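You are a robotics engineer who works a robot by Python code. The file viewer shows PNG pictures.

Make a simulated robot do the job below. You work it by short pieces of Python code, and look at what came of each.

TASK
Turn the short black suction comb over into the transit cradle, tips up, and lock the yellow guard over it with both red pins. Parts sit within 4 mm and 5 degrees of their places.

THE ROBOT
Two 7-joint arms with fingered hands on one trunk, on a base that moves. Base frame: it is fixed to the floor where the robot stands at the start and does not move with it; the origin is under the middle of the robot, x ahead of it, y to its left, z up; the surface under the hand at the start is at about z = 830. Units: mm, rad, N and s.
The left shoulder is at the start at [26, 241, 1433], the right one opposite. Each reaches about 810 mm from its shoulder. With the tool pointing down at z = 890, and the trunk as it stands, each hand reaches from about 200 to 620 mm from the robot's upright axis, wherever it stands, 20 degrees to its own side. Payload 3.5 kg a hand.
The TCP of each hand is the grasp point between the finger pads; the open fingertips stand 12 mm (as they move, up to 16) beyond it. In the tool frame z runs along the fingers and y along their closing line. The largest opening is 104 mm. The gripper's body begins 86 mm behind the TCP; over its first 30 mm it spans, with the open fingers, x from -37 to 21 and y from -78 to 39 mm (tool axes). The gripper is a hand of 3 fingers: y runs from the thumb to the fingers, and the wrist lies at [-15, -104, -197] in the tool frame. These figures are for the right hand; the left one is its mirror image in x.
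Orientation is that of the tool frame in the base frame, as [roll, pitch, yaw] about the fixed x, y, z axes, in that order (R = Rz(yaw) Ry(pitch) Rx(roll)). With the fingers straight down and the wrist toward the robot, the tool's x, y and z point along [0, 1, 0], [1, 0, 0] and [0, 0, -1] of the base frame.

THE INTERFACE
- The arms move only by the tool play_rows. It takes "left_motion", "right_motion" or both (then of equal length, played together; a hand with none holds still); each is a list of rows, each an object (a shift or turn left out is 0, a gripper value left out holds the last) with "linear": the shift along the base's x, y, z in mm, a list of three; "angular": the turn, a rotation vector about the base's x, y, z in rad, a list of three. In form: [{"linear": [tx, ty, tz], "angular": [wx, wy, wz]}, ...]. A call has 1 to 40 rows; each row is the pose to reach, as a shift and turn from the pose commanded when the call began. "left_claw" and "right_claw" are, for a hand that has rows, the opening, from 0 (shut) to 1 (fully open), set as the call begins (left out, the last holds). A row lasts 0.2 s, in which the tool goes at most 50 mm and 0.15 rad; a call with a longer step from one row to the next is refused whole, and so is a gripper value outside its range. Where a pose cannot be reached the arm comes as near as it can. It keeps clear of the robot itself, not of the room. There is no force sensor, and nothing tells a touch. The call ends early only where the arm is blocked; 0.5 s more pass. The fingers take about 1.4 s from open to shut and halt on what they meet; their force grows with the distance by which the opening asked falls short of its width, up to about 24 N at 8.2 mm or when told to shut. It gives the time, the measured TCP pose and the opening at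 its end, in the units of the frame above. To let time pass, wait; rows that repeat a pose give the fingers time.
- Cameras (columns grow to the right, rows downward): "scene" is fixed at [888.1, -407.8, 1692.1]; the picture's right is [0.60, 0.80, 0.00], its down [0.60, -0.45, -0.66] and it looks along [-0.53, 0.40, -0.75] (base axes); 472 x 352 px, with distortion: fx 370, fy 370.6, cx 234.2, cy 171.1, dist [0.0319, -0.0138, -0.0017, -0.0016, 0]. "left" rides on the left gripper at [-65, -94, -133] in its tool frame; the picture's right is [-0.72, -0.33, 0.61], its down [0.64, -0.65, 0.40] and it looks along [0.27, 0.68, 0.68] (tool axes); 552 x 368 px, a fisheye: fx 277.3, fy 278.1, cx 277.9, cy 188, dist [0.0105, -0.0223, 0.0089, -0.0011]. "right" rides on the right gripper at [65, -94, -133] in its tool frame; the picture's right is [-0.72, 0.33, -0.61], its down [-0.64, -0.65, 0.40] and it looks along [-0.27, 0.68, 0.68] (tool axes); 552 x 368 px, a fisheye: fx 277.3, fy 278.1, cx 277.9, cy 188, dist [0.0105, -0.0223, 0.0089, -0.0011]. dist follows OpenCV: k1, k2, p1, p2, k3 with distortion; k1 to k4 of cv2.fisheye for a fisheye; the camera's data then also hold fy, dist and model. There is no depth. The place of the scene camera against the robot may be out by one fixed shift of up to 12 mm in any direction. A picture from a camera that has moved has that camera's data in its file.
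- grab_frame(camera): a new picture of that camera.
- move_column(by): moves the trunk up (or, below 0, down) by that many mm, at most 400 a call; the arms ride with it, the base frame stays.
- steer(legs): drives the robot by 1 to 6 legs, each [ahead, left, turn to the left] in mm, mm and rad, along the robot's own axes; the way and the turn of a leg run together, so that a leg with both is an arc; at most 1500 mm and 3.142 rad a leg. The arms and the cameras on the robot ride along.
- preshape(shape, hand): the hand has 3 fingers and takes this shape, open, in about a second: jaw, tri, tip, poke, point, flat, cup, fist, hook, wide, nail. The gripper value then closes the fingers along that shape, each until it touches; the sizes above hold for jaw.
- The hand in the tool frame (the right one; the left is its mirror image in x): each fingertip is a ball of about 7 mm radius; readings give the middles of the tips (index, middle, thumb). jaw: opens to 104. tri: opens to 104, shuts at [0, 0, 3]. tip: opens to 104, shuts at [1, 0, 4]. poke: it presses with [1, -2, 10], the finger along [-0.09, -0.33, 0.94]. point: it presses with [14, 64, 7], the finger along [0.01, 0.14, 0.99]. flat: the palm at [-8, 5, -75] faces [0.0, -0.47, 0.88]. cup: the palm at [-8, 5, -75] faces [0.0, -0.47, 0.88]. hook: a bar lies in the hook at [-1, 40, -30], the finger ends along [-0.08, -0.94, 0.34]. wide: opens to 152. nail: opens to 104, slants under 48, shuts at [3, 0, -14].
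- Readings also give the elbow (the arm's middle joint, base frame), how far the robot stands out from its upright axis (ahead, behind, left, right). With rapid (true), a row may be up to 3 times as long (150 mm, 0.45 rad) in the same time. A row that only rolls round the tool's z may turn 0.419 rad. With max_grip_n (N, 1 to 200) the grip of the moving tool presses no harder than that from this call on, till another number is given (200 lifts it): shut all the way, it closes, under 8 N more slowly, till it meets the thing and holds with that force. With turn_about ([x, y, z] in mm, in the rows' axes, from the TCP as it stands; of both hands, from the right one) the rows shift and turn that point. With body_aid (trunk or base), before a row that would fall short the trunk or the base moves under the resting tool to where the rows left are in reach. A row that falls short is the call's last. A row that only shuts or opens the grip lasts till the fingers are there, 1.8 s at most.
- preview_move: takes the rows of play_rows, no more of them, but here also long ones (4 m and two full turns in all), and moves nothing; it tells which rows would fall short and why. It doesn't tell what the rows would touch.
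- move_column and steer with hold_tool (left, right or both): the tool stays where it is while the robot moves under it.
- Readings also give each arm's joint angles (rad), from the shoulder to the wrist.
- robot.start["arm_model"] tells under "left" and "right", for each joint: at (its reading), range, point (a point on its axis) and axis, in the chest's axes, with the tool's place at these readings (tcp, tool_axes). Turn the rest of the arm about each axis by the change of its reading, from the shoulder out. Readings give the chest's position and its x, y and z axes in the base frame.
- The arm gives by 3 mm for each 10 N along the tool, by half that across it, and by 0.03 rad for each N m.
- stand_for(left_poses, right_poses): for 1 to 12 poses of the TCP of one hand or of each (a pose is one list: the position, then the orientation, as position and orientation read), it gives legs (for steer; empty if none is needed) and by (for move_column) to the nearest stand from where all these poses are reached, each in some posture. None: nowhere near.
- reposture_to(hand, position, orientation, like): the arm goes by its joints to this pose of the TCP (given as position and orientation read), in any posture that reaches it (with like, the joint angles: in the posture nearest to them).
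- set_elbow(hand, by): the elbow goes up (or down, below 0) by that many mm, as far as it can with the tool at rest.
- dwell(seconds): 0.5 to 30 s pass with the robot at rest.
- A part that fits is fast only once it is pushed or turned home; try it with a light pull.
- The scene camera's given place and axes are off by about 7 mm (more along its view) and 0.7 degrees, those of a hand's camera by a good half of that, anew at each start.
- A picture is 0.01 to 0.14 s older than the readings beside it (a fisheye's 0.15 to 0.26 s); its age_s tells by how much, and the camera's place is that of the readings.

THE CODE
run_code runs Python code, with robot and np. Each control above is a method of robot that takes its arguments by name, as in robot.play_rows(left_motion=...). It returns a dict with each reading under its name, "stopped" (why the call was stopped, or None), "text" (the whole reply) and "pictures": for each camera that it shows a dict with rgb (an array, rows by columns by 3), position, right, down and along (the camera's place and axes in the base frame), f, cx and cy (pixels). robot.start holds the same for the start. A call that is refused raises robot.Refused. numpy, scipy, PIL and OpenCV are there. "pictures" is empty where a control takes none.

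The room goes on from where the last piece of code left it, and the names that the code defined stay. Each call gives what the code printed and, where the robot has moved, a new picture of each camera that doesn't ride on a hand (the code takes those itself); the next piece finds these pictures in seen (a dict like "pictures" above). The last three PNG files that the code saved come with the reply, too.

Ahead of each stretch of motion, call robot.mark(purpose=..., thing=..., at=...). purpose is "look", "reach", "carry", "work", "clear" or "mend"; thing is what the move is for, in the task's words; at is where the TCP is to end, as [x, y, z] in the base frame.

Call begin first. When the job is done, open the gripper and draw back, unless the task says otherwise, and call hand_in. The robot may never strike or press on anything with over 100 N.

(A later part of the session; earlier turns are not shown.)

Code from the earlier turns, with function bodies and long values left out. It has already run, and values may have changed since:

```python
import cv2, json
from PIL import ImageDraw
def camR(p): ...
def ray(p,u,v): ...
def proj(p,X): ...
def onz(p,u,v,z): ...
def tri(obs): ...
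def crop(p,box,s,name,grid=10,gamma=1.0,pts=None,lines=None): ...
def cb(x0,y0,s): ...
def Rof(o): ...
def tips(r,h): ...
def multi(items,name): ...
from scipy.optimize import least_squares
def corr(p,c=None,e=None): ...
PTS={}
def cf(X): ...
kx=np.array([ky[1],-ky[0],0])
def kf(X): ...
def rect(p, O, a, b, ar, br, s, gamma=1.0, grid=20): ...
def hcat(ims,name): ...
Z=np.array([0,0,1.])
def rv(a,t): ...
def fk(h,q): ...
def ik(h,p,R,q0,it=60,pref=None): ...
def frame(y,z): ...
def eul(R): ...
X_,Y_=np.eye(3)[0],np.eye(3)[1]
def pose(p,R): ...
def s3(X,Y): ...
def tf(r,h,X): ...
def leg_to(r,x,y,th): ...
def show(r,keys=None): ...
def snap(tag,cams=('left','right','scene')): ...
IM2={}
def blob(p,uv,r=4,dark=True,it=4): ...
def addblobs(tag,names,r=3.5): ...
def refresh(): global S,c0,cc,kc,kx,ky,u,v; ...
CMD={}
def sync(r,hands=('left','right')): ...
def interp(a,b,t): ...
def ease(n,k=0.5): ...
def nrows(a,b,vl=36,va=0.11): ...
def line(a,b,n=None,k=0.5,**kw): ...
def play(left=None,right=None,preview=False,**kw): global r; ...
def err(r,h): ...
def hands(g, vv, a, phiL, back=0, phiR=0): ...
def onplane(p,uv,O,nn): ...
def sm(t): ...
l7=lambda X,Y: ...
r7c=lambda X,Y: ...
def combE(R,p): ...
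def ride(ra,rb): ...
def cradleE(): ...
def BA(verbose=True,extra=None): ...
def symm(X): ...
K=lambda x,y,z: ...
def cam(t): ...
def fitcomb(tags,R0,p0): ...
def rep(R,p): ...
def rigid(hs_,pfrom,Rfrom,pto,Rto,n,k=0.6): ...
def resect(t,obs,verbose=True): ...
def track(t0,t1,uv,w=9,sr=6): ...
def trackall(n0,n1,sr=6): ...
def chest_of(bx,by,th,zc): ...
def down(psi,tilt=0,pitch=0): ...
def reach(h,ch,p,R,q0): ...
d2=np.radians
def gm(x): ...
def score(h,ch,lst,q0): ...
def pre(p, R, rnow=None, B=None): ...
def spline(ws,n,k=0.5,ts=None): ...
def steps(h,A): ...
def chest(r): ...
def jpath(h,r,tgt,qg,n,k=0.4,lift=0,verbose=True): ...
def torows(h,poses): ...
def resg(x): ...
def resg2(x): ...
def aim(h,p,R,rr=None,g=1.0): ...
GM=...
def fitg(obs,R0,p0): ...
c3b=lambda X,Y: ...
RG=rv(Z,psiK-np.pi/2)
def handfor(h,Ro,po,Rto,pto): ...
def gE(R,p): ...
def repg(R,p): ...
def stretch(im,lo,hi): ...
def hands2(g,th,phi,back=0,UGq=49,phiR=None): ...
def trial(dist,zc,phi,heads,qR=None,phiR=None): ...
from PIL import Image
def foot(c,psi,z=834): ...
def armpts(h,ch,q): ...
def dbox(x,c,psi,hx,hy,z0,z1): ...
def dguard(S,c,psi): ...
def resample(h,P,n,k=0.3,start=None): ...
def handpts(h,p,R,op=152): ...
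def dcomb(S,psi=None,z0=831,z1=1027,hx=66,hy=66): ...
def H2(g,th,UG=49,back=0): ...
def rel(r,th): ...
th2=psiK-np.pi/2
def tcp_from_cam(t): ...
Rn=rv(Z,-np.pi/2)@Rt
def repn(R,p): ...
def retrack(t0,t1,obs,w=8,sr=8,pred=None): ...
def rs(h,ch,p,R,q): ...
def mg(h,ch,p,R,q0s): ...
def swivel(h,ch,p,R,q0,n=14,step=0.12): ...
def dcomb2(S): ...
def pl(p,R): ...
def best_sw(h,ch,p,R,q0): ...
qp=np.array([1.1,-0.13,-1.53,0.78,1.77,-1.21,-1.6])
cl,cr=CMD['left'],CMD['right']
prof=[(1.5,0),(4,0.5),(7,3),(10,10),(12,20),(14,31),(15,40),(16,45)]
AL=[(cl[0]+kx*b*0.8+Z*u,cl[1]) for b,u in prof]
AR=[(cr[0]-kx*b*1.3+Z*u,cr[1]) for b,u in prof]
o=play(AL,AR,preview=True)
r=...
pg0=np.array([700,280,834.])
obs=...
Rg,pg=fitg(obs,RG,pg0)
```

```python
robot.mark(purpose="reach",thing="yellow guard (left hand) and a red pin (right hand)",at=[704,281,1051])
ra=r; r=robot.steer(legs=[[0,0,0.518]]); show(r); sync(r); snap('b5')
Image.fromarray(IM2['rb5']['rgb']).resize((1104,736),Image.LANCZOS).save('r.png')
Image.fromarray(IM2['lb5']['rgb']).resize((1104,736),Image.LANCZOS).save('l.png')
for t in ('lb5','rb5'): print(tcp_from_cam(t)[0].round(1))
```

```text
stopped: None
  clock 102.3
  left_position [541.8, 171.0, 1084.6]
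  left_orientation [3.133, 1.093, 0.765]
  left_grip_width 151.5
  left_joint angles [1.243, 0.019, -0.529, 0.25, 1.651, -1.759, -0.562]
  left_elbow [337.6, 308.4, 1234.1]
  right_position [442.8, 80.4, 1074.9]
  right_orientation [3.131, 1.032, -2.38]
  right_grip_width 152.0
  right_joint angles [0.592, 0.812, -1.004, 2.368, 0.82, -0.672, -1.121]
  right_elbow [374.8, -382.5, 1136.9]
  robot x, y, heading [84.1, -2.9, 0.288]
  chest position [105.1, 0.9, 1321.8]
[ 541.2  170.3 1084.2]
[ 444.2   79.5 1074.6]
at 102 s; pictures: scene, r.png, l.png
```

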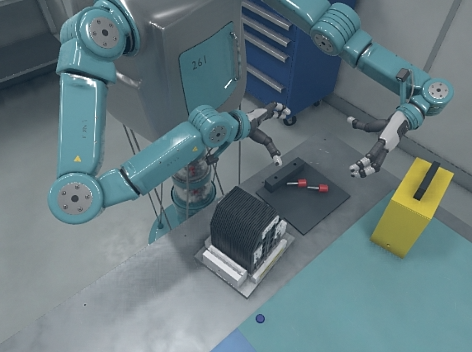

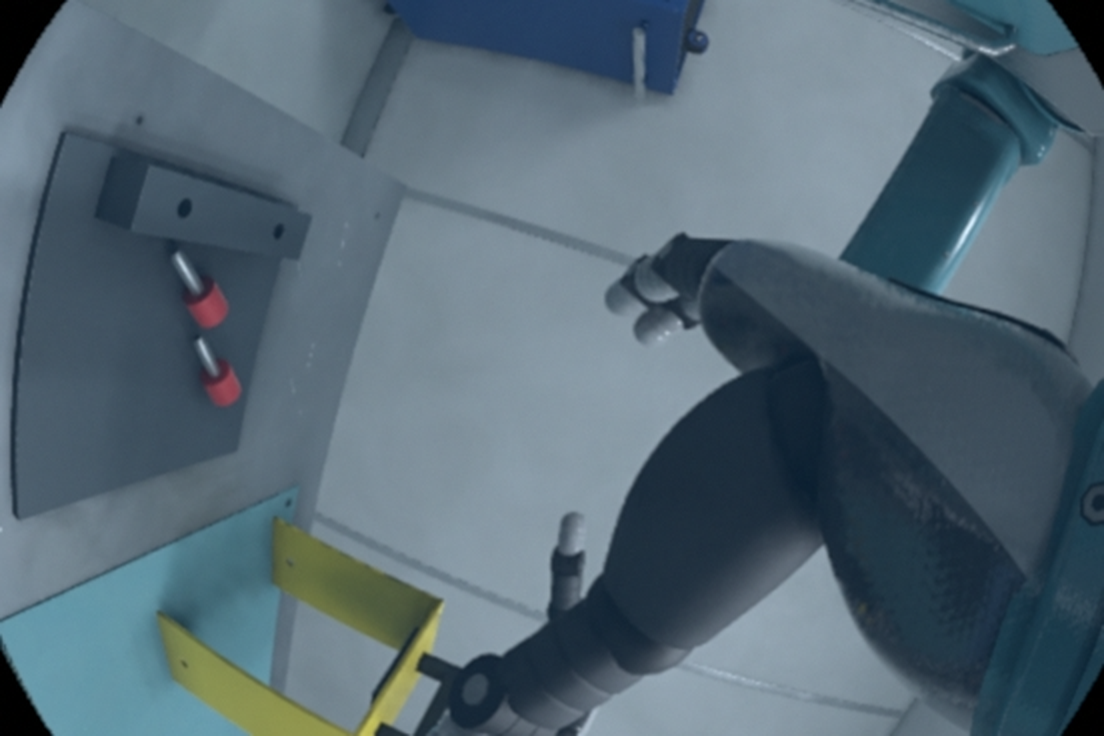

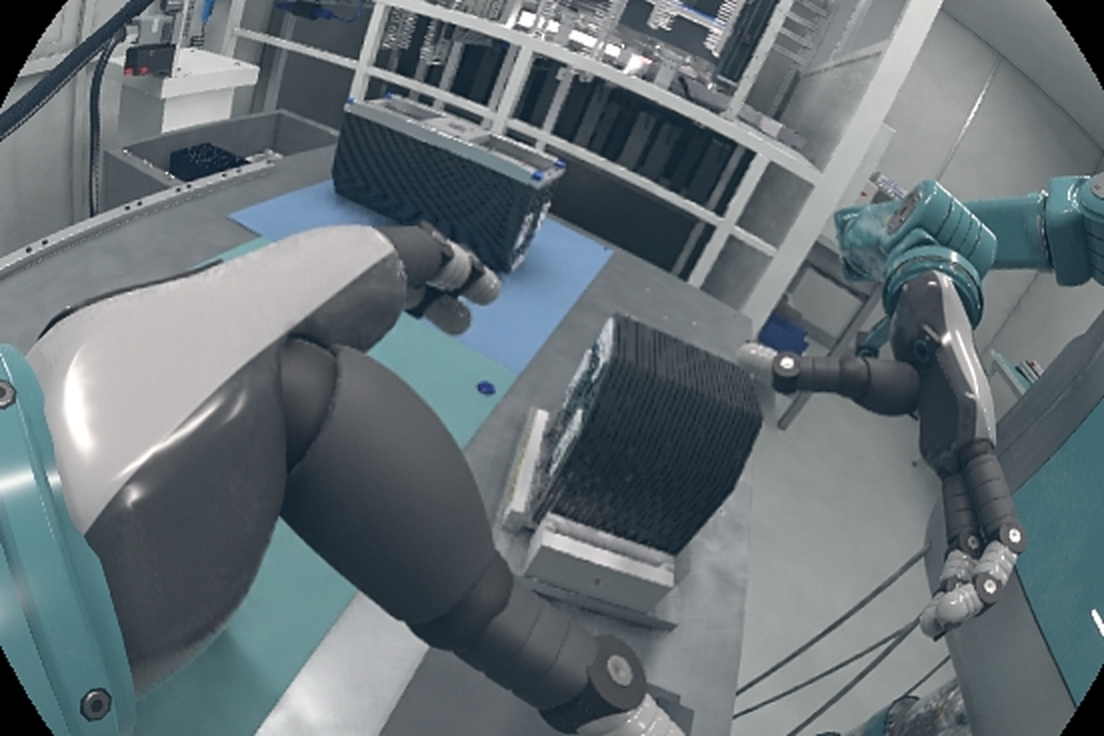

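```python
multi([(cam('rb5'),(0,50,170,270),4,dict(gamma=0.7,pts=[PTS[k] for k in ('matA','matB','matC','H1','H2','screw1')])),(cam('rb5'),(78,118,128,208),11,dict(gamma=0.7,grid=5))],'r.png')
crop(cam('sb5'),(280,172,335,200),20,'s.png',gamma=0.8,grid=5)
```

```text
at 102 s; pictures: r.png, s.png
```

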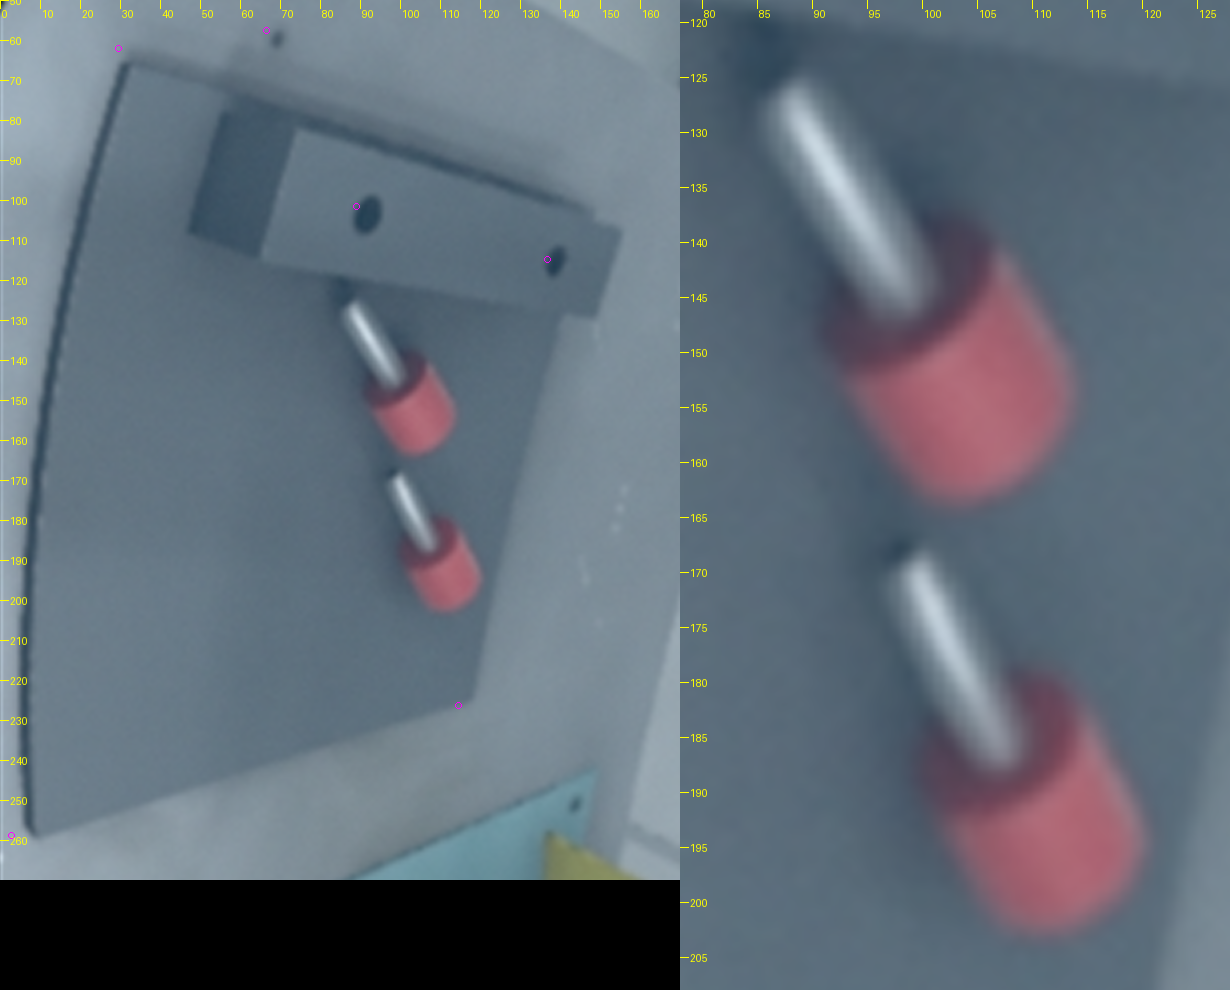

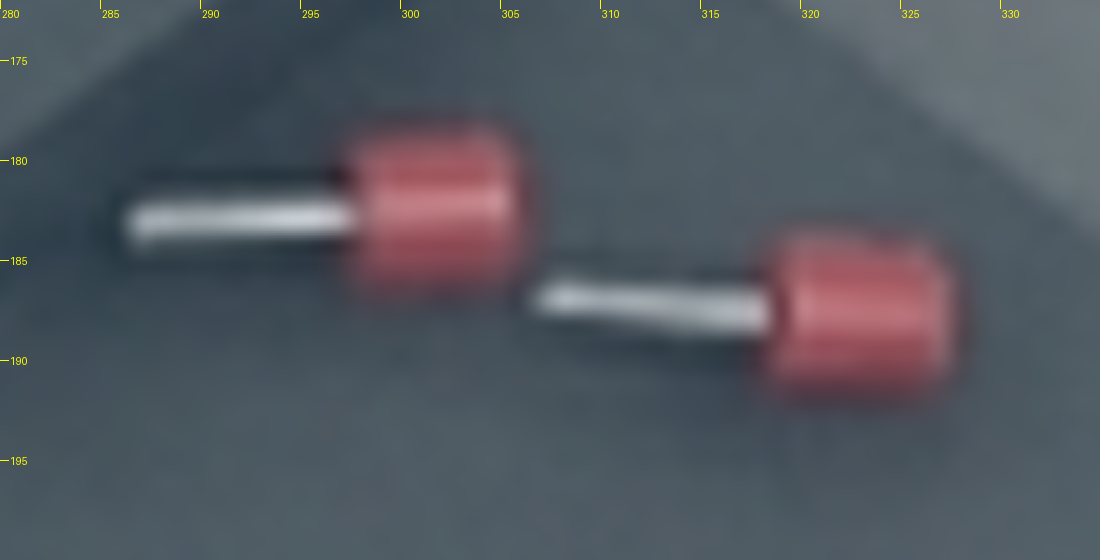

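```python
p=IM2['rb5']
resect('rb5',{'matA':(32,64.8),'matB':(9,259.5),'matC':(118.3,224.3),'H1':blob(p,(92,103.5),r=6),'H2':blob(p,(139,115.3),r=5),'screw1':blob(p,(69.5,59.7),r=3)})
from scipy.spatial import ConvexHull
def redcont(t,uv,rad=22,S=6,lev=0.5):
    a=IM2[t]['rgb'].astype(np.float32); x0,y0=uv[0]-rad,uv[1]-rad
    M=np.array([[S,0,-x0*S],[0,S,-y0*S]],float); b=cv2.warpAffine(a,M,(2*rad*S,2*rad*S),flags=cv2.INTER_CUBIC)
    c=(b[...,0]-b[...,1])/(b[...,0]+b[...,1]+1)
    bg=np.median(np.r_[c[0],c[-1],c[:,0],c[:,-1]]); hi=np.percentile(c[c>(bg+c.max())/2],50)
    m=(c>bg+lev*(hi-bg)).astype(np.uint8); n,lab=cv2.connectedComponents(m)
    ys,xs=np.nonzero(m); k=np.argmin((xs-rad*S)**2+(ys-rad*S)**2); m=(lab==lab[ys[k],xs[k]]).astype(np.uint8)
    cs=cv2.findContours(m,cv2.RETR_EXTERNAL,cv2.CHAIN_APPROX_NONE)[0]; c=max(cs,key=len)[:,0,:].astype(float)
    c=c[::max(1,len(c)//60)]
    return c/S+[x0,y0]
def cylpts(c,d,Rr,L,n=40):
    e1=np.cross(d,Z if abs(d[2])<.9 else X_);e1/=np.linalg.norm(e1);e2=np.cross(d,e1);a=np.linspace(0,2*np.pi,n,endpoint=False)
    ring=Rr*(np.cos(a)[:,None]*e1+np.sin(a)[:,None]*e2); return np.r_[c+ring+d*L/2,c+ring-d*L/2]
def hulld(P2,pts):
    H=ConvexHull(P2).equations; return (pts@H[:,:2].T+H[:,2]).max(1)
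def dirv(a,b): return np.array([np.cos(a)*np.cos(b),np.sin(a)*np.cos(b),np.sin(b)])
def lined(c_,A,B,uv):
    q=proj(c_,np.array([A,B])); t=q[1]-q[0]; t/=np.linalg.norm(t); w=np.array(uv)-q[0]; return t[0]*w[1]-t[1]*w[0]
PC={1:{'sb5':redcont('sb5',(302,182),10),'rb5':redcont('rb5',(104,154))},2:{'sb5':redcont('sb5',(323,188),10),'rb5':redcont('rb5',(112,195),18)}}
TIP={1:{'sb5':(286.2,183.1),'rb5':(87.6,126.5)},2:{'sb5':(306.7,186.8),'rb5':(98.7,169.3)}}
def res(x):
    out=[]
    for i in (1,2):
        c=x[(i-1)*5:(i-1)*5+3]; d=dirv(*x[(i-1)*5+3:(i-1)*5+5])
        for t in PC[i]:
            out.append(0.4*hulld(proj(cam(t),cylpts(c,d,x[10],x[11])),PC[i][t])); out.append(proj(cam(t),c+d*x[12])[0]-TIP[i][t])
    return np.concatenate(out)
x0=np.r_[446,169,849,d2(-124),0,497,204,849,d2(-131),0,11,26,46]
s=least_squares(res,x0,loss='soft_l1',f_scale=0.2,x_scale=[1,1,1,.02,.02]*2+[1,1,1]); x=s.x
print(x[:3],np.degrees(x[3:5]),x[5:8],np.degrees(x[8:10]),'R,L,tip',x[10:],np.sqrt(np.mean(s.fun**2))/0.4)
xp=x
```

```text
rb5 eps [ 0.33 -1.6  -4.16 -9.97 -5.99  5.78] res [ 0.3  0.3 -1.1 -0.1 -0.4  1.2  0.3 -0.6  0.4 -0.1 -0.3  0. ]
[445.85 169.61 850.58] [-117.84   11.39] [496.44 204.37 850.19] [-125.67    9.66] R,L,tip [11.02 18.51 55.24] 1.354876633822506
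at 102 s; pictures: none, as the robot has not moved
```

```python
def showc(t,box,s,name,conts,models=()):
    crop(cam(t),box,s,name,gamma=0.7,grid=5); im=Image.open(name); d=ImageDraw.Draw(im)
    for c in conts:
        for q in c: X,Y=(q[0]-box[0])*s,(q[1]-box[1])*s; d.ellipse([X-1.5,Y-1.5,X+1.5,Y+1.5],fill=(0,255,0))
    for P in models:
        for q in proj(cam(t),P): X,Y=(q[0]-box[0])*s,(q[1]-box[1])*s; d.ellipse([X-1,Y-1,X+1,Y+1],fill=(255,255,0))
    im.save(name)
mods=[cylpts(x[i*5:i*5+3],dirv(*x[i*5+3:i*5+5]),x[10],x[11]) for i in (0,1)]
showc('rb5',(78,118,128,208),11,'r.png',[PC[1]['rb5'],PC[2]['rb5']],mods)
showc('sb5',(280,172,335,200),20,'s.png',[PC[1]['sb5'],PC[2]['sb5']],mods)
```

```text
at 102 s; pictures: r.png, s.png
```

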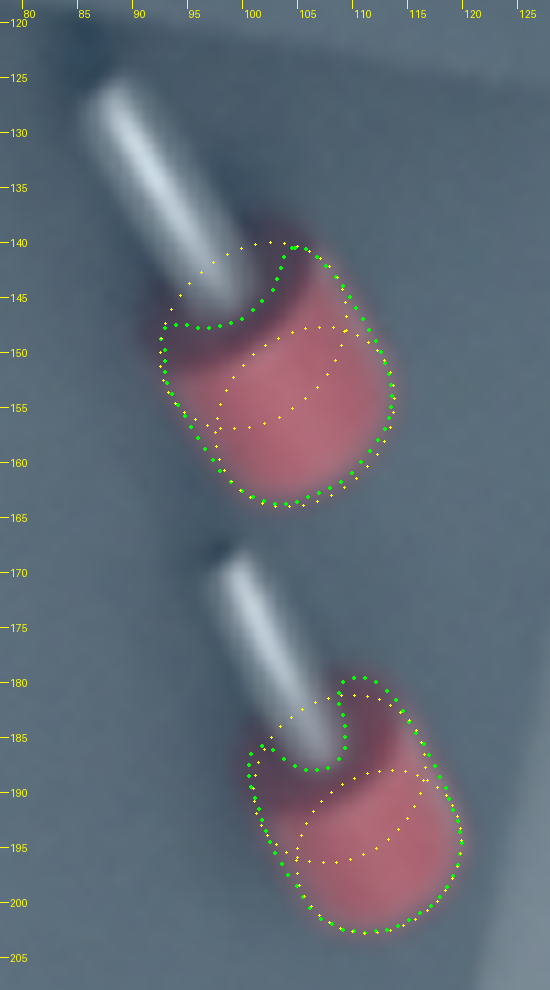

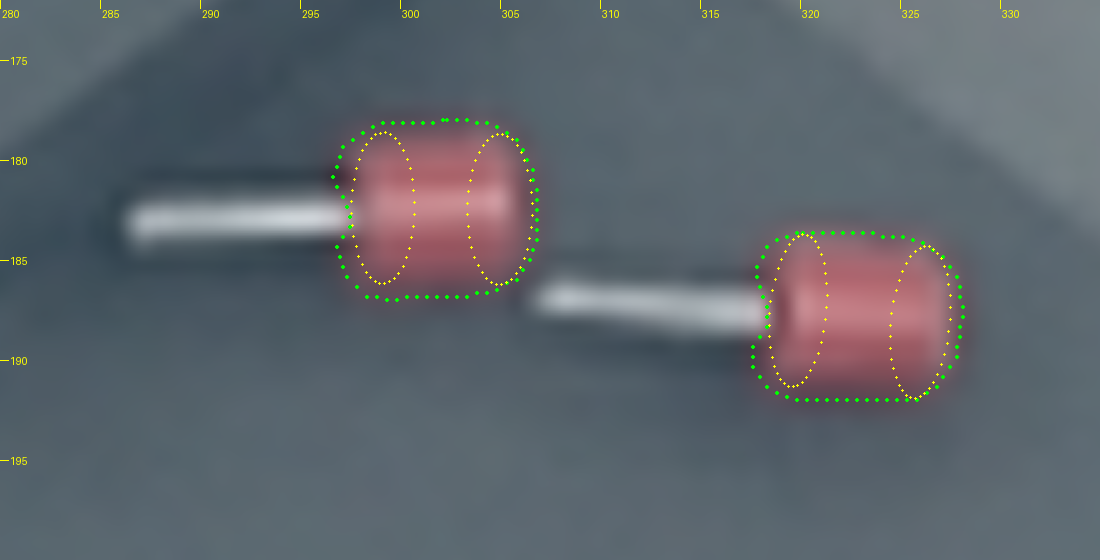

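```python
def hullonly(c,tol=0.5): return c[hulld(c,c)>-tol]
PC[1]['rb5']=PC[1]['rb5'][(PC[1]['rb5']@np.array([0.5,0.87]))>181]; PC[2]['rb5']=hullonly(PC[2]['rb5'])
for i in (1,2): PC[i]['sb5']=hullonly(PC[i]['sb5'],0.3)
BASE={1:{'rb5':(98.2,144.6),'sb5':(298,182.8)},2:{'rb5':(106.3,185.6),'sb5':(318.9,187.6)}}
def res(x):
    out=[]
    for i in (1,2):
        c=x[(i-1)*5:(i-1)*5+3]; d=dirv(*x[(i-1)*5+3:(i-1)*5+5])
        for t in PC[i]:
            out.append(0.4*(hulld(proj(cam(t),cylpts(c,d,x[10],x[11])),PC[i][t])-(x[12] if t[0]=='s' else 0))); out.append([lined(cam(t),c,c+d*50,TIP[i][t])])
            out.append(proj(cam(t),c+d*x[11]/2)[0]-BASE[i][t])
    return np.concatenate(out)
x0=np.r_[446,169,849,d2(-124),0,497,204,849,d2(-131),0,11,26,0.3]
s=least_squares(res,x0,loss='soft_l1',f_scale=0.2,x_scale=[1,1,1,.02,.02]*2+[1,1,1]); x=s.x
print(x[:3],np.degrees(x[3:5]),x[5:8],np.degrees(x[8:10]),'R,L,blur',x[10:],np.sqrt(np.mean(s.fun**2))/0.4)
xp=x
mods=[np.r_[cylpts(x[i*5:i*5+3],dirv(*x[i*5+3:i*5+5]),x[10],x[11]),[x[i*5:i*5+3]+dirv(*x[i*5+3:i*5+5])*(x[11]/2+l) for l in range(0,50,5)]] for i in (0,1)]
showc('rb5',(78,112,128,208),11,'r.png',[PC[1]['rb5'],PC[2]['rb5']],mods)
showc('sb5',(280,172,335,200),20,'s.png',[PC[1]['sb5'],PC[2]['sb5']],mods)
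```

```text
[444.61 169.35 848.55] [-122.98   -0.15] [495.66 204.64 848.7 ] [-129.72    1.86] R,L,blur [10.94 22.14  0.4 ] 0.3535714324059827
at 102 s; pictures: r.png, s.png
```

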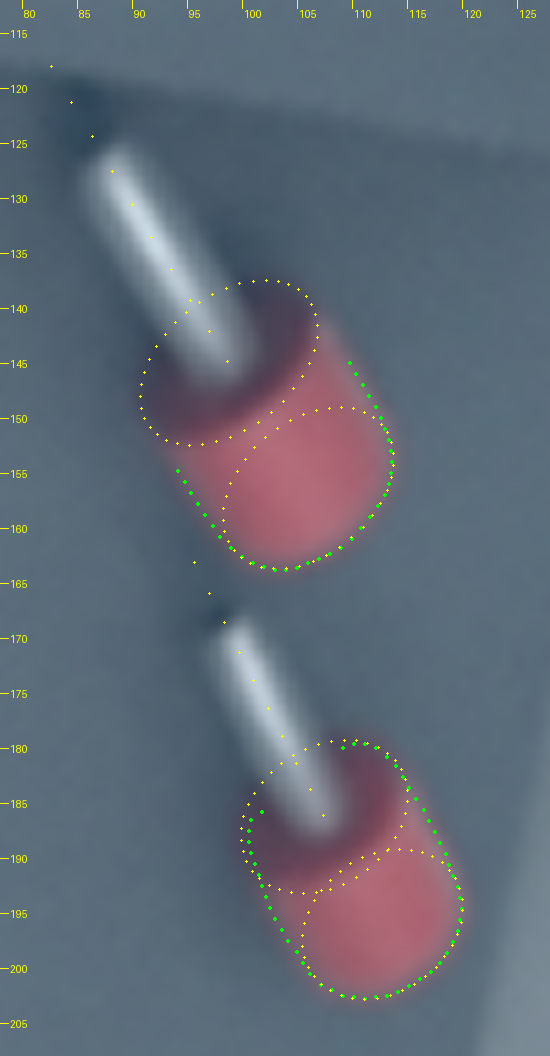

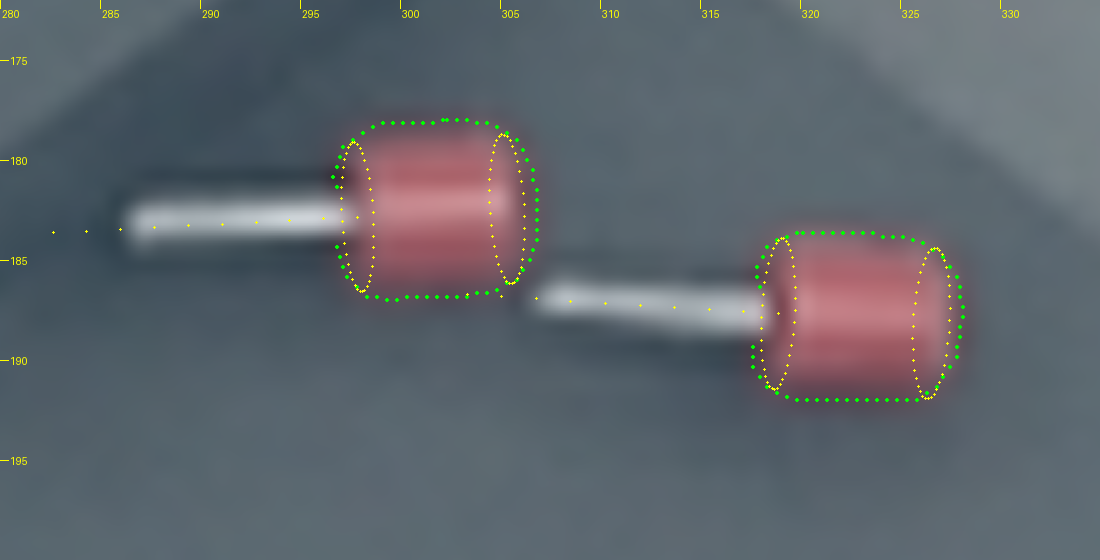

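```python
c=cam('rb5')
for uv in [(65,114.5),(74,82),(149.3,129),(155.5,107)]: print('block top corner',onz(c,*uv,874.5).round(1))
c=cam('sb5')
for uv in [(272,185.5),(265,179.8),(305,161.6),(298,156.5)]: print('block top corner (scene)',onz(c,*uv,874.5).round(1))
# profile of the left hand (9 mm open) and right hand (68 mm open) from scene pictures, on the tool's y-z plane
def prof(ts,th,xo):
    p,R=tcp_from_cam(th); return rect(cam(ts),p+R[:,0]*xo,R[:,1],-R[:,2],(-90,90),(-25,110),4,gamma=0.7,grid=10)
ims=[prof('sz0','lz0',-6),prof('sa1','la1',-6),prof('sz0','rz0',-11)]
o=Image.new('RGB',(sum(i.width for i in ims),ims[0].height));xx=0
for i in ims:o.paste(i,(xx,0));xx+=i.width
o.save('p.png')
for t in ('lz0','la1','rz0'):
    p,R=tcp_from_cam(t); v=p-np.array(IM2['sz0']['position']); print(t,(v/np.linalg.norm(v))@R)
```

```text
block top corner [414.   76.8 874.5]
block top corner [385.3  74.2 874.5]
block top corner [403.2 215.3 874.5]
block top corner [374.6 211.7 874.5]
block top corner (scene) [415.7  77.4 874.5]
block top corner (scene) [387.7  75.  874.5]
block top corner (scene) [404.7 216.2 874.5]
block top corner (scene) [376.8 213.8 874.5]
lz0 [ 0.5  -0.35  0.79]
la1 [ 0.74 -0.02  0.67]
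rz0 [ 0.43 -0.77  0.48]
at 102 s; pictures: none, as the robot has not moved
```

```python
Image.open('p.png').save('p2.png')
ch=chest(r)
for nm,P,ps in [('pin1',[444.6,169.4,852],147),('pin2',[495.7,204.6,852],140.3)]:
    Rr=down(d2(ps),tilt=d2(15))
    Q=swivel('right',ch,np.array(P,float),Rr,qp); print(nm,Rr[:,2],Rr[:,0])
    for q in Q[::3]:
        S,W=armpts('right',ch,q); print('   ',q.round(2),'elbow',W[3].round(),'wrist',W[5].round(),'clear',round(dcomb2(S)),'guard',round(dguard(S,(704.5,281),d2(16.3))))
```

```text
pin1 [-0.14 -0.22 -0.97] [-0.53 -0.81  0.26]
pin2 [-0.17 -0.2  -0.97] [-0.62 -0.74  0.26]
at 102 s; pictures: none, as the robot has not moved
```

View /tmp/p.png

```text
The path /tmp/p.png does not exist. Please provide a valid path.
```

```python
import os; print(os.getcwd())
im=Image.open('p.png'); im.load(); os.remove('p.png'); os.remove('p2.png'); im.save('prof.png')
for zc in (1321,1280):
  for hd in (0.288,0.4):
    ch=chest_of(84.1,-2.9,hd,zc)
    for nm,P,ps in [('pin1',[444.6,169.4,852],147),('pin2',[495.7,204.6,852],140.3)]:
        for tl in (0,8,15):
            q,t=reach('right',ch,np.array(P,float),down(d2(ps),tilt=d2(tl)),qp); print(zc,hd,nm,tl,t[:75])
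```

```text
/workdir/runs/start0
1321 0.288 pin1 0 OK  q=[ 1.01 -0.06 -1.39  0.8   1.63 -1.23 -1.6 ] margin 0.35(J2) elbow [ 4
1321 0.288 pin1 8 OK  q=[ 1.06 -0.3  -1.37  0.32  1.68 -1.37 -1.76] margin 0.11(J2) elbow [ 3
1321 0.288 pin1 15 BAD q=[ 1.08 -0.37 -1.42  0.18  1.74 -1.47 -1.75] margin 0.03(J2) elbow [ 3
1321 0.288 pin2 0 BAD q=[ 1.09 -0.34 -1.3   0.18  1.71 -1.25 -1.86] margin 0.06(J2) elbow [ 3
1321 0.288 pin2 8 BAD q=[ 1.11 -0.35 -1.38  0.18  1.77 -1.35 -1.76] margin 0.06(J2) elbow [ 3
1321 0.288 pin2 15 BAD q=[ 1.12 -0.35 -1.42  0.18  1.81 -1.45 -1.68] margin 0.05(J2) elbow [ 3
1321 0.4 pin1 0 OK  q=[ 0.97  0.13 -1.35  1.03  1.6  -1.19 -1.48] margin 0.54(J2) elbow [ 4
1321 0.4 pin1 8 OK  q=[ 1.02  0.01 -1.37  0.78  1.68 -1.31 -1.52] margin 0.41(J2) elbow [ 4
1321 0.4 pin1 15 OK  q=[ 1.07 -0.22 -1.35  0.32  1.7  -1.44 -1.67] margin 0.18(J2) elbow [ 4
1321 0.4 pin2 0 OK  q=[ 1.05 -0.1  -1.26  0.5   1.66 -1.21 -1.68] margin 0.30(J2) elbow [ 4
1321 0.4 pin2 8 BAD q=[ 1.11 -0.25 -1.3   0.18  1.74 -1.34 -1.76] margin 0.15(J4) elbow [ 4
1321 0.4 pin2 15 BAD q=[ 1.12 -0.26 -1.37  0.18  1.8  -1.43 -1.68] margin 0.14(J2) elbow [ 4
1280 0.288 pin1 0 OK  q=[ 1.08  0.04 -1.41  1.05  1.65 -1.24 -1.44] margin 0.44(J2) elbow [ 4
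1280 0.288 pin1 8 OK  q=[ 1.13 -0.09 -1.43  0.79  1.73 -1.36 -1.48] margin 0.31(J2) elbow [ 4
1280 0.288 pin1 15 OK  q=[ 1.16 -0.3  -1.42  0.37  1.75 -1.5  -1.62] margin 0.10(J2) elbow [ 4
1280 0.288 pin2 0 OK  q=[ 1.15 -0.2  -1.34  0.5   1.71 -1.27 -1.64] margin 0.20(J2) elbow [ 4
1280 0.288 pin2 8 BAD q=[ 1.2  -0.36 -1.34  0.18  1.75 -1.4  -1.71] margin 0.04(J2) elbow [ 4
1280 0.288 pin2 15 BAD q=[ 1.2  -0.37 -1.4   0.18  1.81 -1.49 -1.64] margin 0.04(J2) elbow [ 4
1280 0.4 pin1 0 OK  q=[ 1.05  0.21 -1.37  1.23  1.62 -1.2  -1.33] margin 0.61(J2) elbow [ 4
1280 0.4 pin1 8 OK  q=[ 1.1   0.11 -1.4   1.03  1.7  -1.31 -1.35] margin 0.51(J2) elbow [ 4
1280 0.4 pin1 15 OK  q=[ 1.13 -0.01 -1.43  0.8   1.77 -1.42 -1.39] margin 0.40(J2) elbow [ 4
1280 0.4 pin2 0 OK  q=[ 1.1   0.05 -1.31  0.86  1.65 -1.22 -1.45] margin 0.45(J2) elbow [ 4
1280 0.4 pin2 8 OK  q=[ 1.16 -0.14 -1.3   0.46  1.72 -1.36 -1.57] margin 0.26(J2) elbow [ 4
1280 0.4 pin2 15 BAD q=[ 1.2  -0.27 -1.33  0.18  1.78 -1.48 -1.64] margin 0.13(J2) elbow [ 4
at 102 s; pictures: none, as the robot has not moved
```

View /workdir/runs/start0/prof.png

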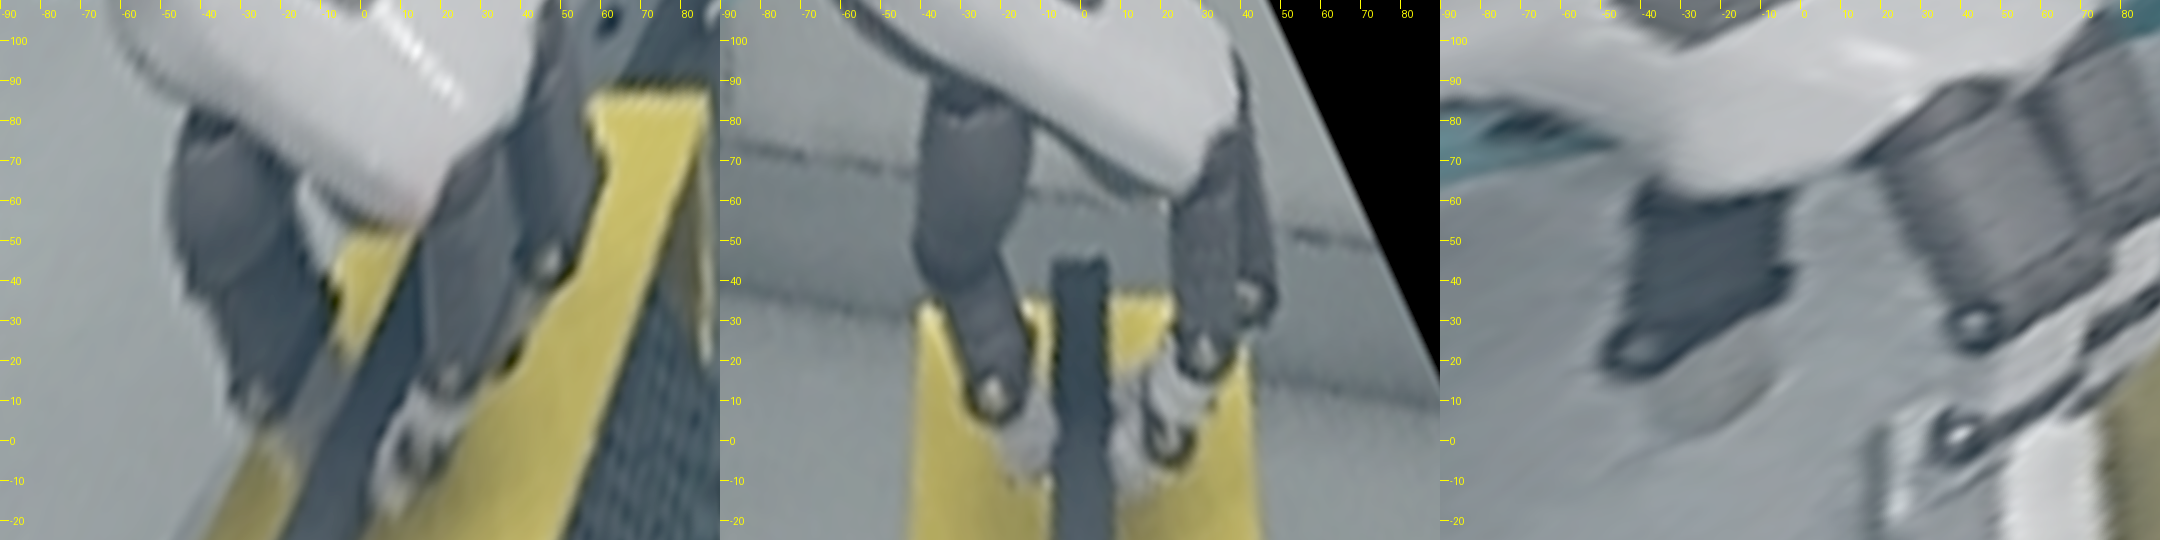

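```python
PIN={1:(xp[:3].copy(),xp[3]),2:(xp[5:8].copy(),xp[8])}
Hc=np.array([704.3,280.6,1051.]); psH=d2(16.3)
def pinhand(h,c,a,lean,pitch=0,back=1.5,dz=4):
    # right: pin tip along +x of the tool; left: along -x
    d=dirv(a,0)
    R=down(a-np.pi/2,tilt=lean) if h=='right' else down(a+np.pi/2,tilt=-lean)
    R=rv(d,pitch)@R
    return (c-d*back-R@np.array([1 if h=='right' else -1,0,dz]),R)
gR=pinhand('right',*PIN[2],d2(5)); print(gR)
DZ=70
tR=(gR[0]+Z*(DZ+55),gR[1]); tL=(Hc+[-10,5,200],down(psH))
N=26
AL=spline([CMD['left'],(np.array([600,235,1165.]),interp(CMD['left'],tL,0.4)[1]),tL],20,k=0.6); AL+=[AL[-1]]*(N-len(AL))
AR=[CMD['right']]*3+spline([CMD['right'],(np.array([470,150,1050.]),interp(CMD['right'],tR,0.55)[1]),tR],N-3,k=0.7)
print(steps('left',AL),steps('right',AR))
ch=chest(r); ql=np.array(r['left_joint angles']); qr_=np.array(r['right_joint angles'])
def allpts(h,ch,q,pose,op):
    S,W=armpts(h,ch,q); return S+handpts(h,*pose,op=op)
def dSS(A_,B_): return min(np.linalg.norm(a-b)-ra-rb for a,ra in A_ for b,rb in B_)
for i in range(0,N,2):
    ql,t1=reach('left',ch,*AL[i],ql); qr_,t2=reach('right',ch,*AR[i],qr_)
    SL=allpts('left',ch,ql,AL[i],152 if i<3 else 100); SR=allpts('right',ch,qr_,AR[i],100)
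    print(i,AL[i][0].round(),AR[i][0].round(),'LR',round(dSS(SL,SR)),'Lguard',round(dguard(SL,Hc,psH)),'Rcomb',round(dcomb2(SR)),t1[:3],t2[:3],qr_.round(2))
o=play(AL,AR,preview=True)
```

```text
(array([497.48, 206.83, 852.6 ]), array([[-0.64, -0.77, -0.06],
       [-0.77,  0.64, -0.07],
       [ 0.09,  0.  , -1.  ]]))
(np.float64(17.709245257420765), np.float64(0.10040023166587235)) (np.float64(11.52665836539786), np.float64(0.06836232956803502))
0 [ 545.  175. 1090.] [ 443.   80. 1075.] LR 118 Lguard 84 Rcomb 53 OK  OK  [ 0.59  0.81 -1.    2.37  0.82 -0.67 -1.12]
2 [ 555.  187. 1104.] [ 443.   80. 1075.] LR 130 Lguard 91 Rcomb 53 OK  OK  [ 0.59  0.81 -1.    2.37  0.82 -0.67 -1.12]
4 [ 569.  203. 1124.] [ 445.   85. 1074.] LR 145 Lguard 102 Rcomb 56 OK  OK  [ 0.64  0.78 -1.01  2.35  0.86 -0.73 -1.1 ]
6 [ 586.  222. 1147.] [ 448.   93. 1073.] LR 163 Lguard 96 Rcomb 63 OK  OK  [ 0.7   0.73 -1.02  2.31  0.93 -0.81 -1.08]
8 [ 605.  239. 1171.] [ 452.  104. 1072.] LR 182 Lguard 100 Rcomb 73 OK  OK  [ 0.79  0.66 -1.04  2.24  1.02 -0.9  -1.06]
10 [ 626.  254. 1193.] [ 457.  118. 1068.] LR 199 Lguard 114 Rcomb 88 OK  OK  [ 0.88  0.58 -1.06  2.14  1.12 -1.   -1.04]
12 [ 646.  265. 1211.] [ 462.  132. 1062.] LR 193 Lguard 134 Rcomb 104 OK  OK  [ 0.96  0.49 -1.08  1.99  1.23 -1.09 -1.04]
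14 [ 664.  274. 1227.] [ 469.  148. 1052.] LR 178 Lguard 154 Rcomb 117 OK  OK  [ 1.07  0.41 -1.16  1.82  1.37 -1.12 -1.05]
16 [ 679.  280. 1239.] [ 476.  163. 1038.] LR 145 Lguard 171 Rcomb 127 OK  OK  [ 1.14  0.3  -1.22  1.6   1.49 -1.17 -1.1 ]
18 [ 690.  284. 1248.] [ 482.  177. 1021.] LR 126 Lguard 185 Rcomb 127 OK  OK  [ 1.19  0.19 -1.26  1.37  1.59 -1.23 -1.17]
20 [ 694.  286. 1251.] [ 488.  189. 1004.] LR 106 Lguard 189 Rcomb 132 OK  OK  [ 1.22  0.06 -1.3   1.11  1.68 -1.3  -1.26]
22 [ 694.  286. 1251.] [493. 198. 990.] LR 86 Lguard 189 Rcomb 139 OK  OK  [ 1.25 -0.07 -1.32  0.83  1.74 -1.36 -1.37]
24 [ 694.  286. 1251.] [496. 205. 981.] LR 76 Lguard 189 Rcomb 150 OK  OK  [ 1.27 -0.21 -1.32  0.53  1.77 -1.43 -1.5 ]
every row is in reach
left fingertips at the last pose, as now bent (base frame): [[777.0, 302.0, 1265.0], [772.0, 319.0, 1264.0], [615.0, 261.0, 1266.0]]
right fingertips at the last pose, as now bent (base frame): [[431.0, 256.0, 992.0], [442.0, 269.0, 989.0], [564.0, 154.0, 994.0]]
at 102 s; pictures: scene
```

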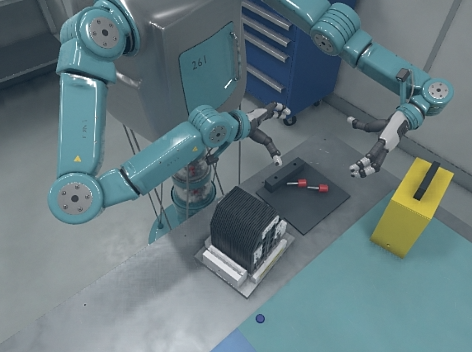

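```python
robot.mark(purpose="reach",thing="first red pin (right hand), left hand waiting over the yellow guard",at=[497,207,853])
r=robot.preshape(shape='tip',hand='right'); print(r['right_fingertips'],r['right_grip_width'])
play(AL,AR,left_claw=0.3,right_claw=0.42); show(r); print(err(r,'left'),err(r,'right')); print(r['right_fingertips'],r['left_fingertips'])
snap('c0')
Image.fromarray(IM2['rc0']['rgb']).resize((1104,736),Image.LANCZOS).save('r.png')
Image.fromarray(IM2['sc0']['rgb']).resize((1416,1056),Image.LANCZOS).save('s.png')
```

```text
[[-0.1, 58.9, 2.3], [-9.2, -2.1, -42.7], [2.5, -59.9, 1.2]] 93.2
stopped: None
  clock 108.9
  left_position [694.9, 284.5, 1250.3]
  left_orientation [3.141, 0.003, 1.857]
  left_grip_width 46.3
  left_joint angles [1.602, 0.119, -0.916, 0.883, 0.733, -1.503, 0.565]
  left_elbow [343.7, 334.8, 1331.6]
  right_position [498.5, 203.8, 978.8]
  right_orientation [3.141, -0.083, -2.269]
  right_grip_width 42.8
  right_joint angles [1.257, -0.283, -1.182, 0.393, 1.641, -1.482, -1.56]
  right_elbow [418.1, -42.0, 1231.5]
  robot x, y, heading [84.0, -2.9, 0.287]
  chest position [104.8, 0.9, 1321.9]
(array([ 0.6, -1.1, -0.7]), array([-2.71, -1.41,  1.72])) (array([ 1.02, -3.03,  1.2 ]), array([ 3.65, -2.28, -4.97]))
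[[0.0, 27.7, 4.1], [-8.8, -4.1, -48.0], [-0.3, -29.8, 3.1]] [[-6.2, 30.4, 3.9], [11.5, 30.4, 3.8], [0.1, -30.9, 3.1]]
at 109 s; pictures: scene, r.png, s.png
```

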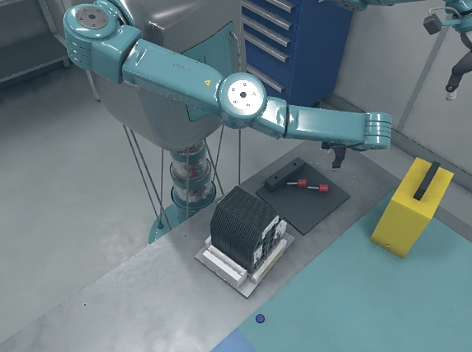

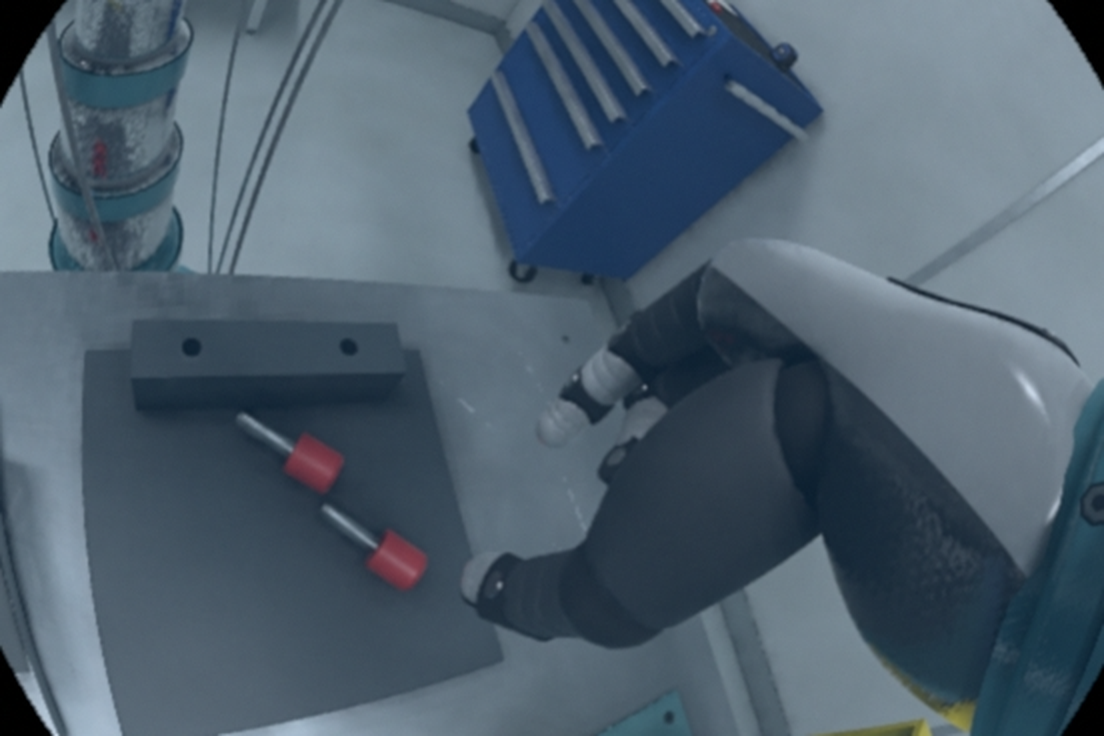

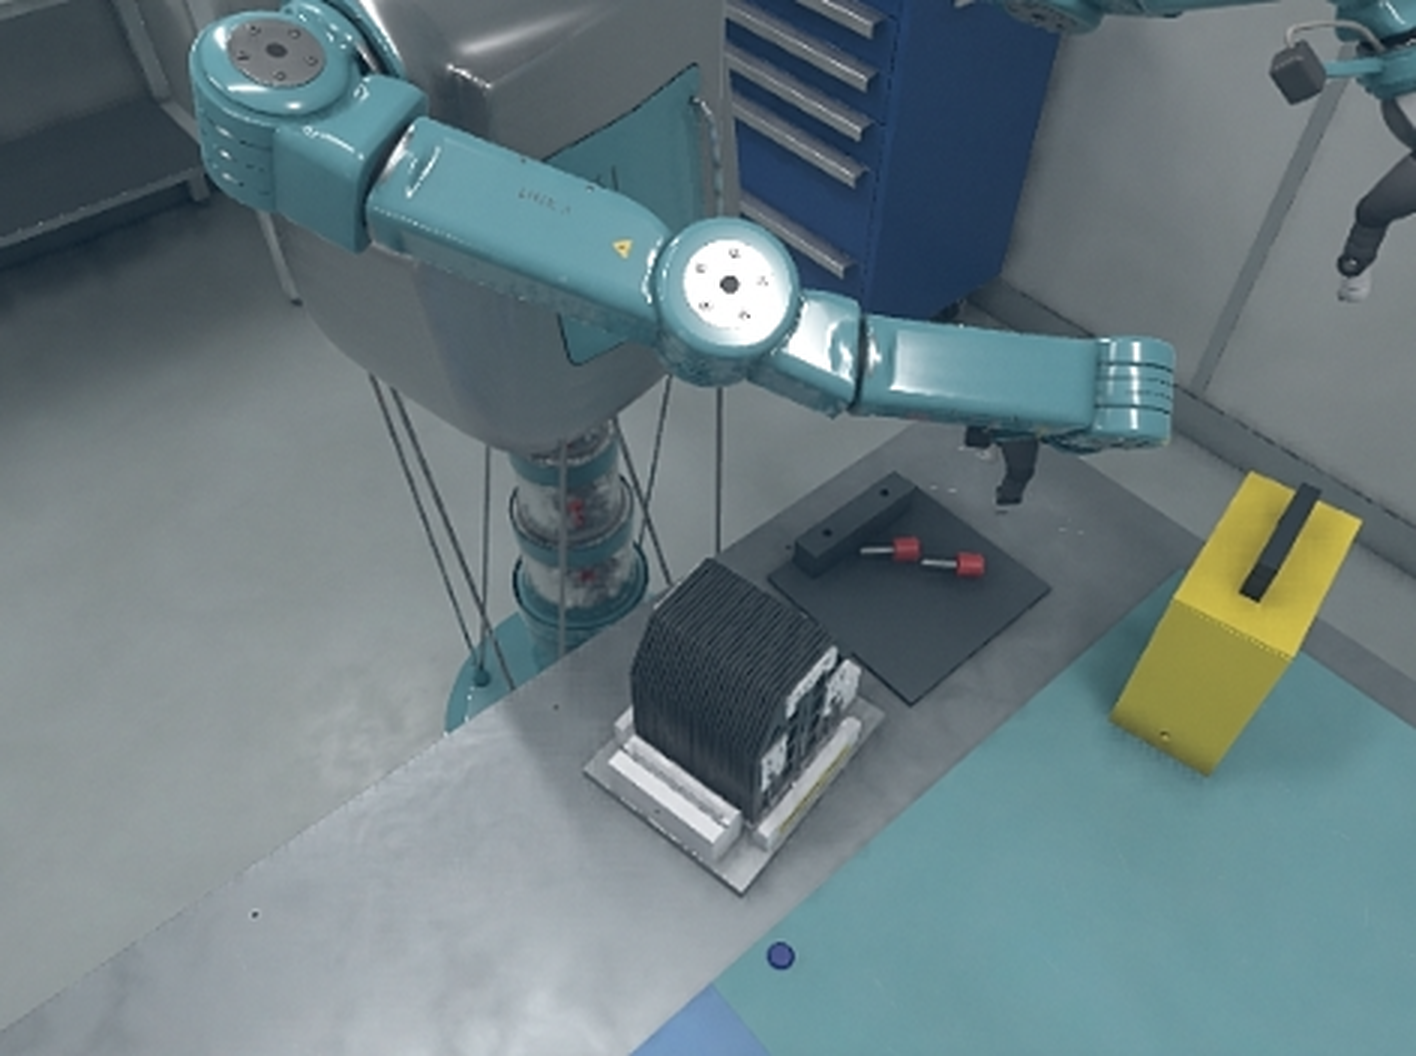

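```python
rc0=r; r=robot.move_column(by=-85); show(r); snap('c1')
for h in ('left','right'): print(h,err(r,h))
multi([(cam('rc0'),(100,190,230,310),6,dict(gamma=0.7,grid=10)),(cam('rc1'),(100,170,290,320),4.8,dict(gamma=0.7,grid=10))],'r.png')
Image.fromarray(IM2['lc1']['rgb']).resize((1104,736),Image.LANCZOS).save('l.png')
```

```text
stopped: None
  clock 110.5
  left_position [695.4, 282.4, 1167.7]
  left_orientation [-3.142, -0.001, 1.857]
  left_grip_width 46.3
  left_joint angles [1.517, 0.045, -0.602, 1.023, 0.435, -1.669, 0.478]
  left_elbow [363.9, 323.8, 1210.2]
  right_position [498.5, 204.3, 893.0]
  right_orientation [-3.139, -0.089, -2.271]
  right_grip_width 42.8
  right_joint angles [1.108, -0.265, -0.735, 0.679, 1.131, -1.639, -1.428]
  right_elbow [425.4, -54.3, 1096.6]
  robot x, y, heading [84.0, -3.0, 0.287]
  chest position [121.2, 4.5, 1237.6]
left (array([  1.1,  -3.2, -83.3]), array([ 1.07, -0.11,  1.71]))
right (array([  1.02,  -2.53, -84.6 ]), array([-2.99, -0.87, -6.69]))
at 111 s; pictures: scene, r.png, l.png
```

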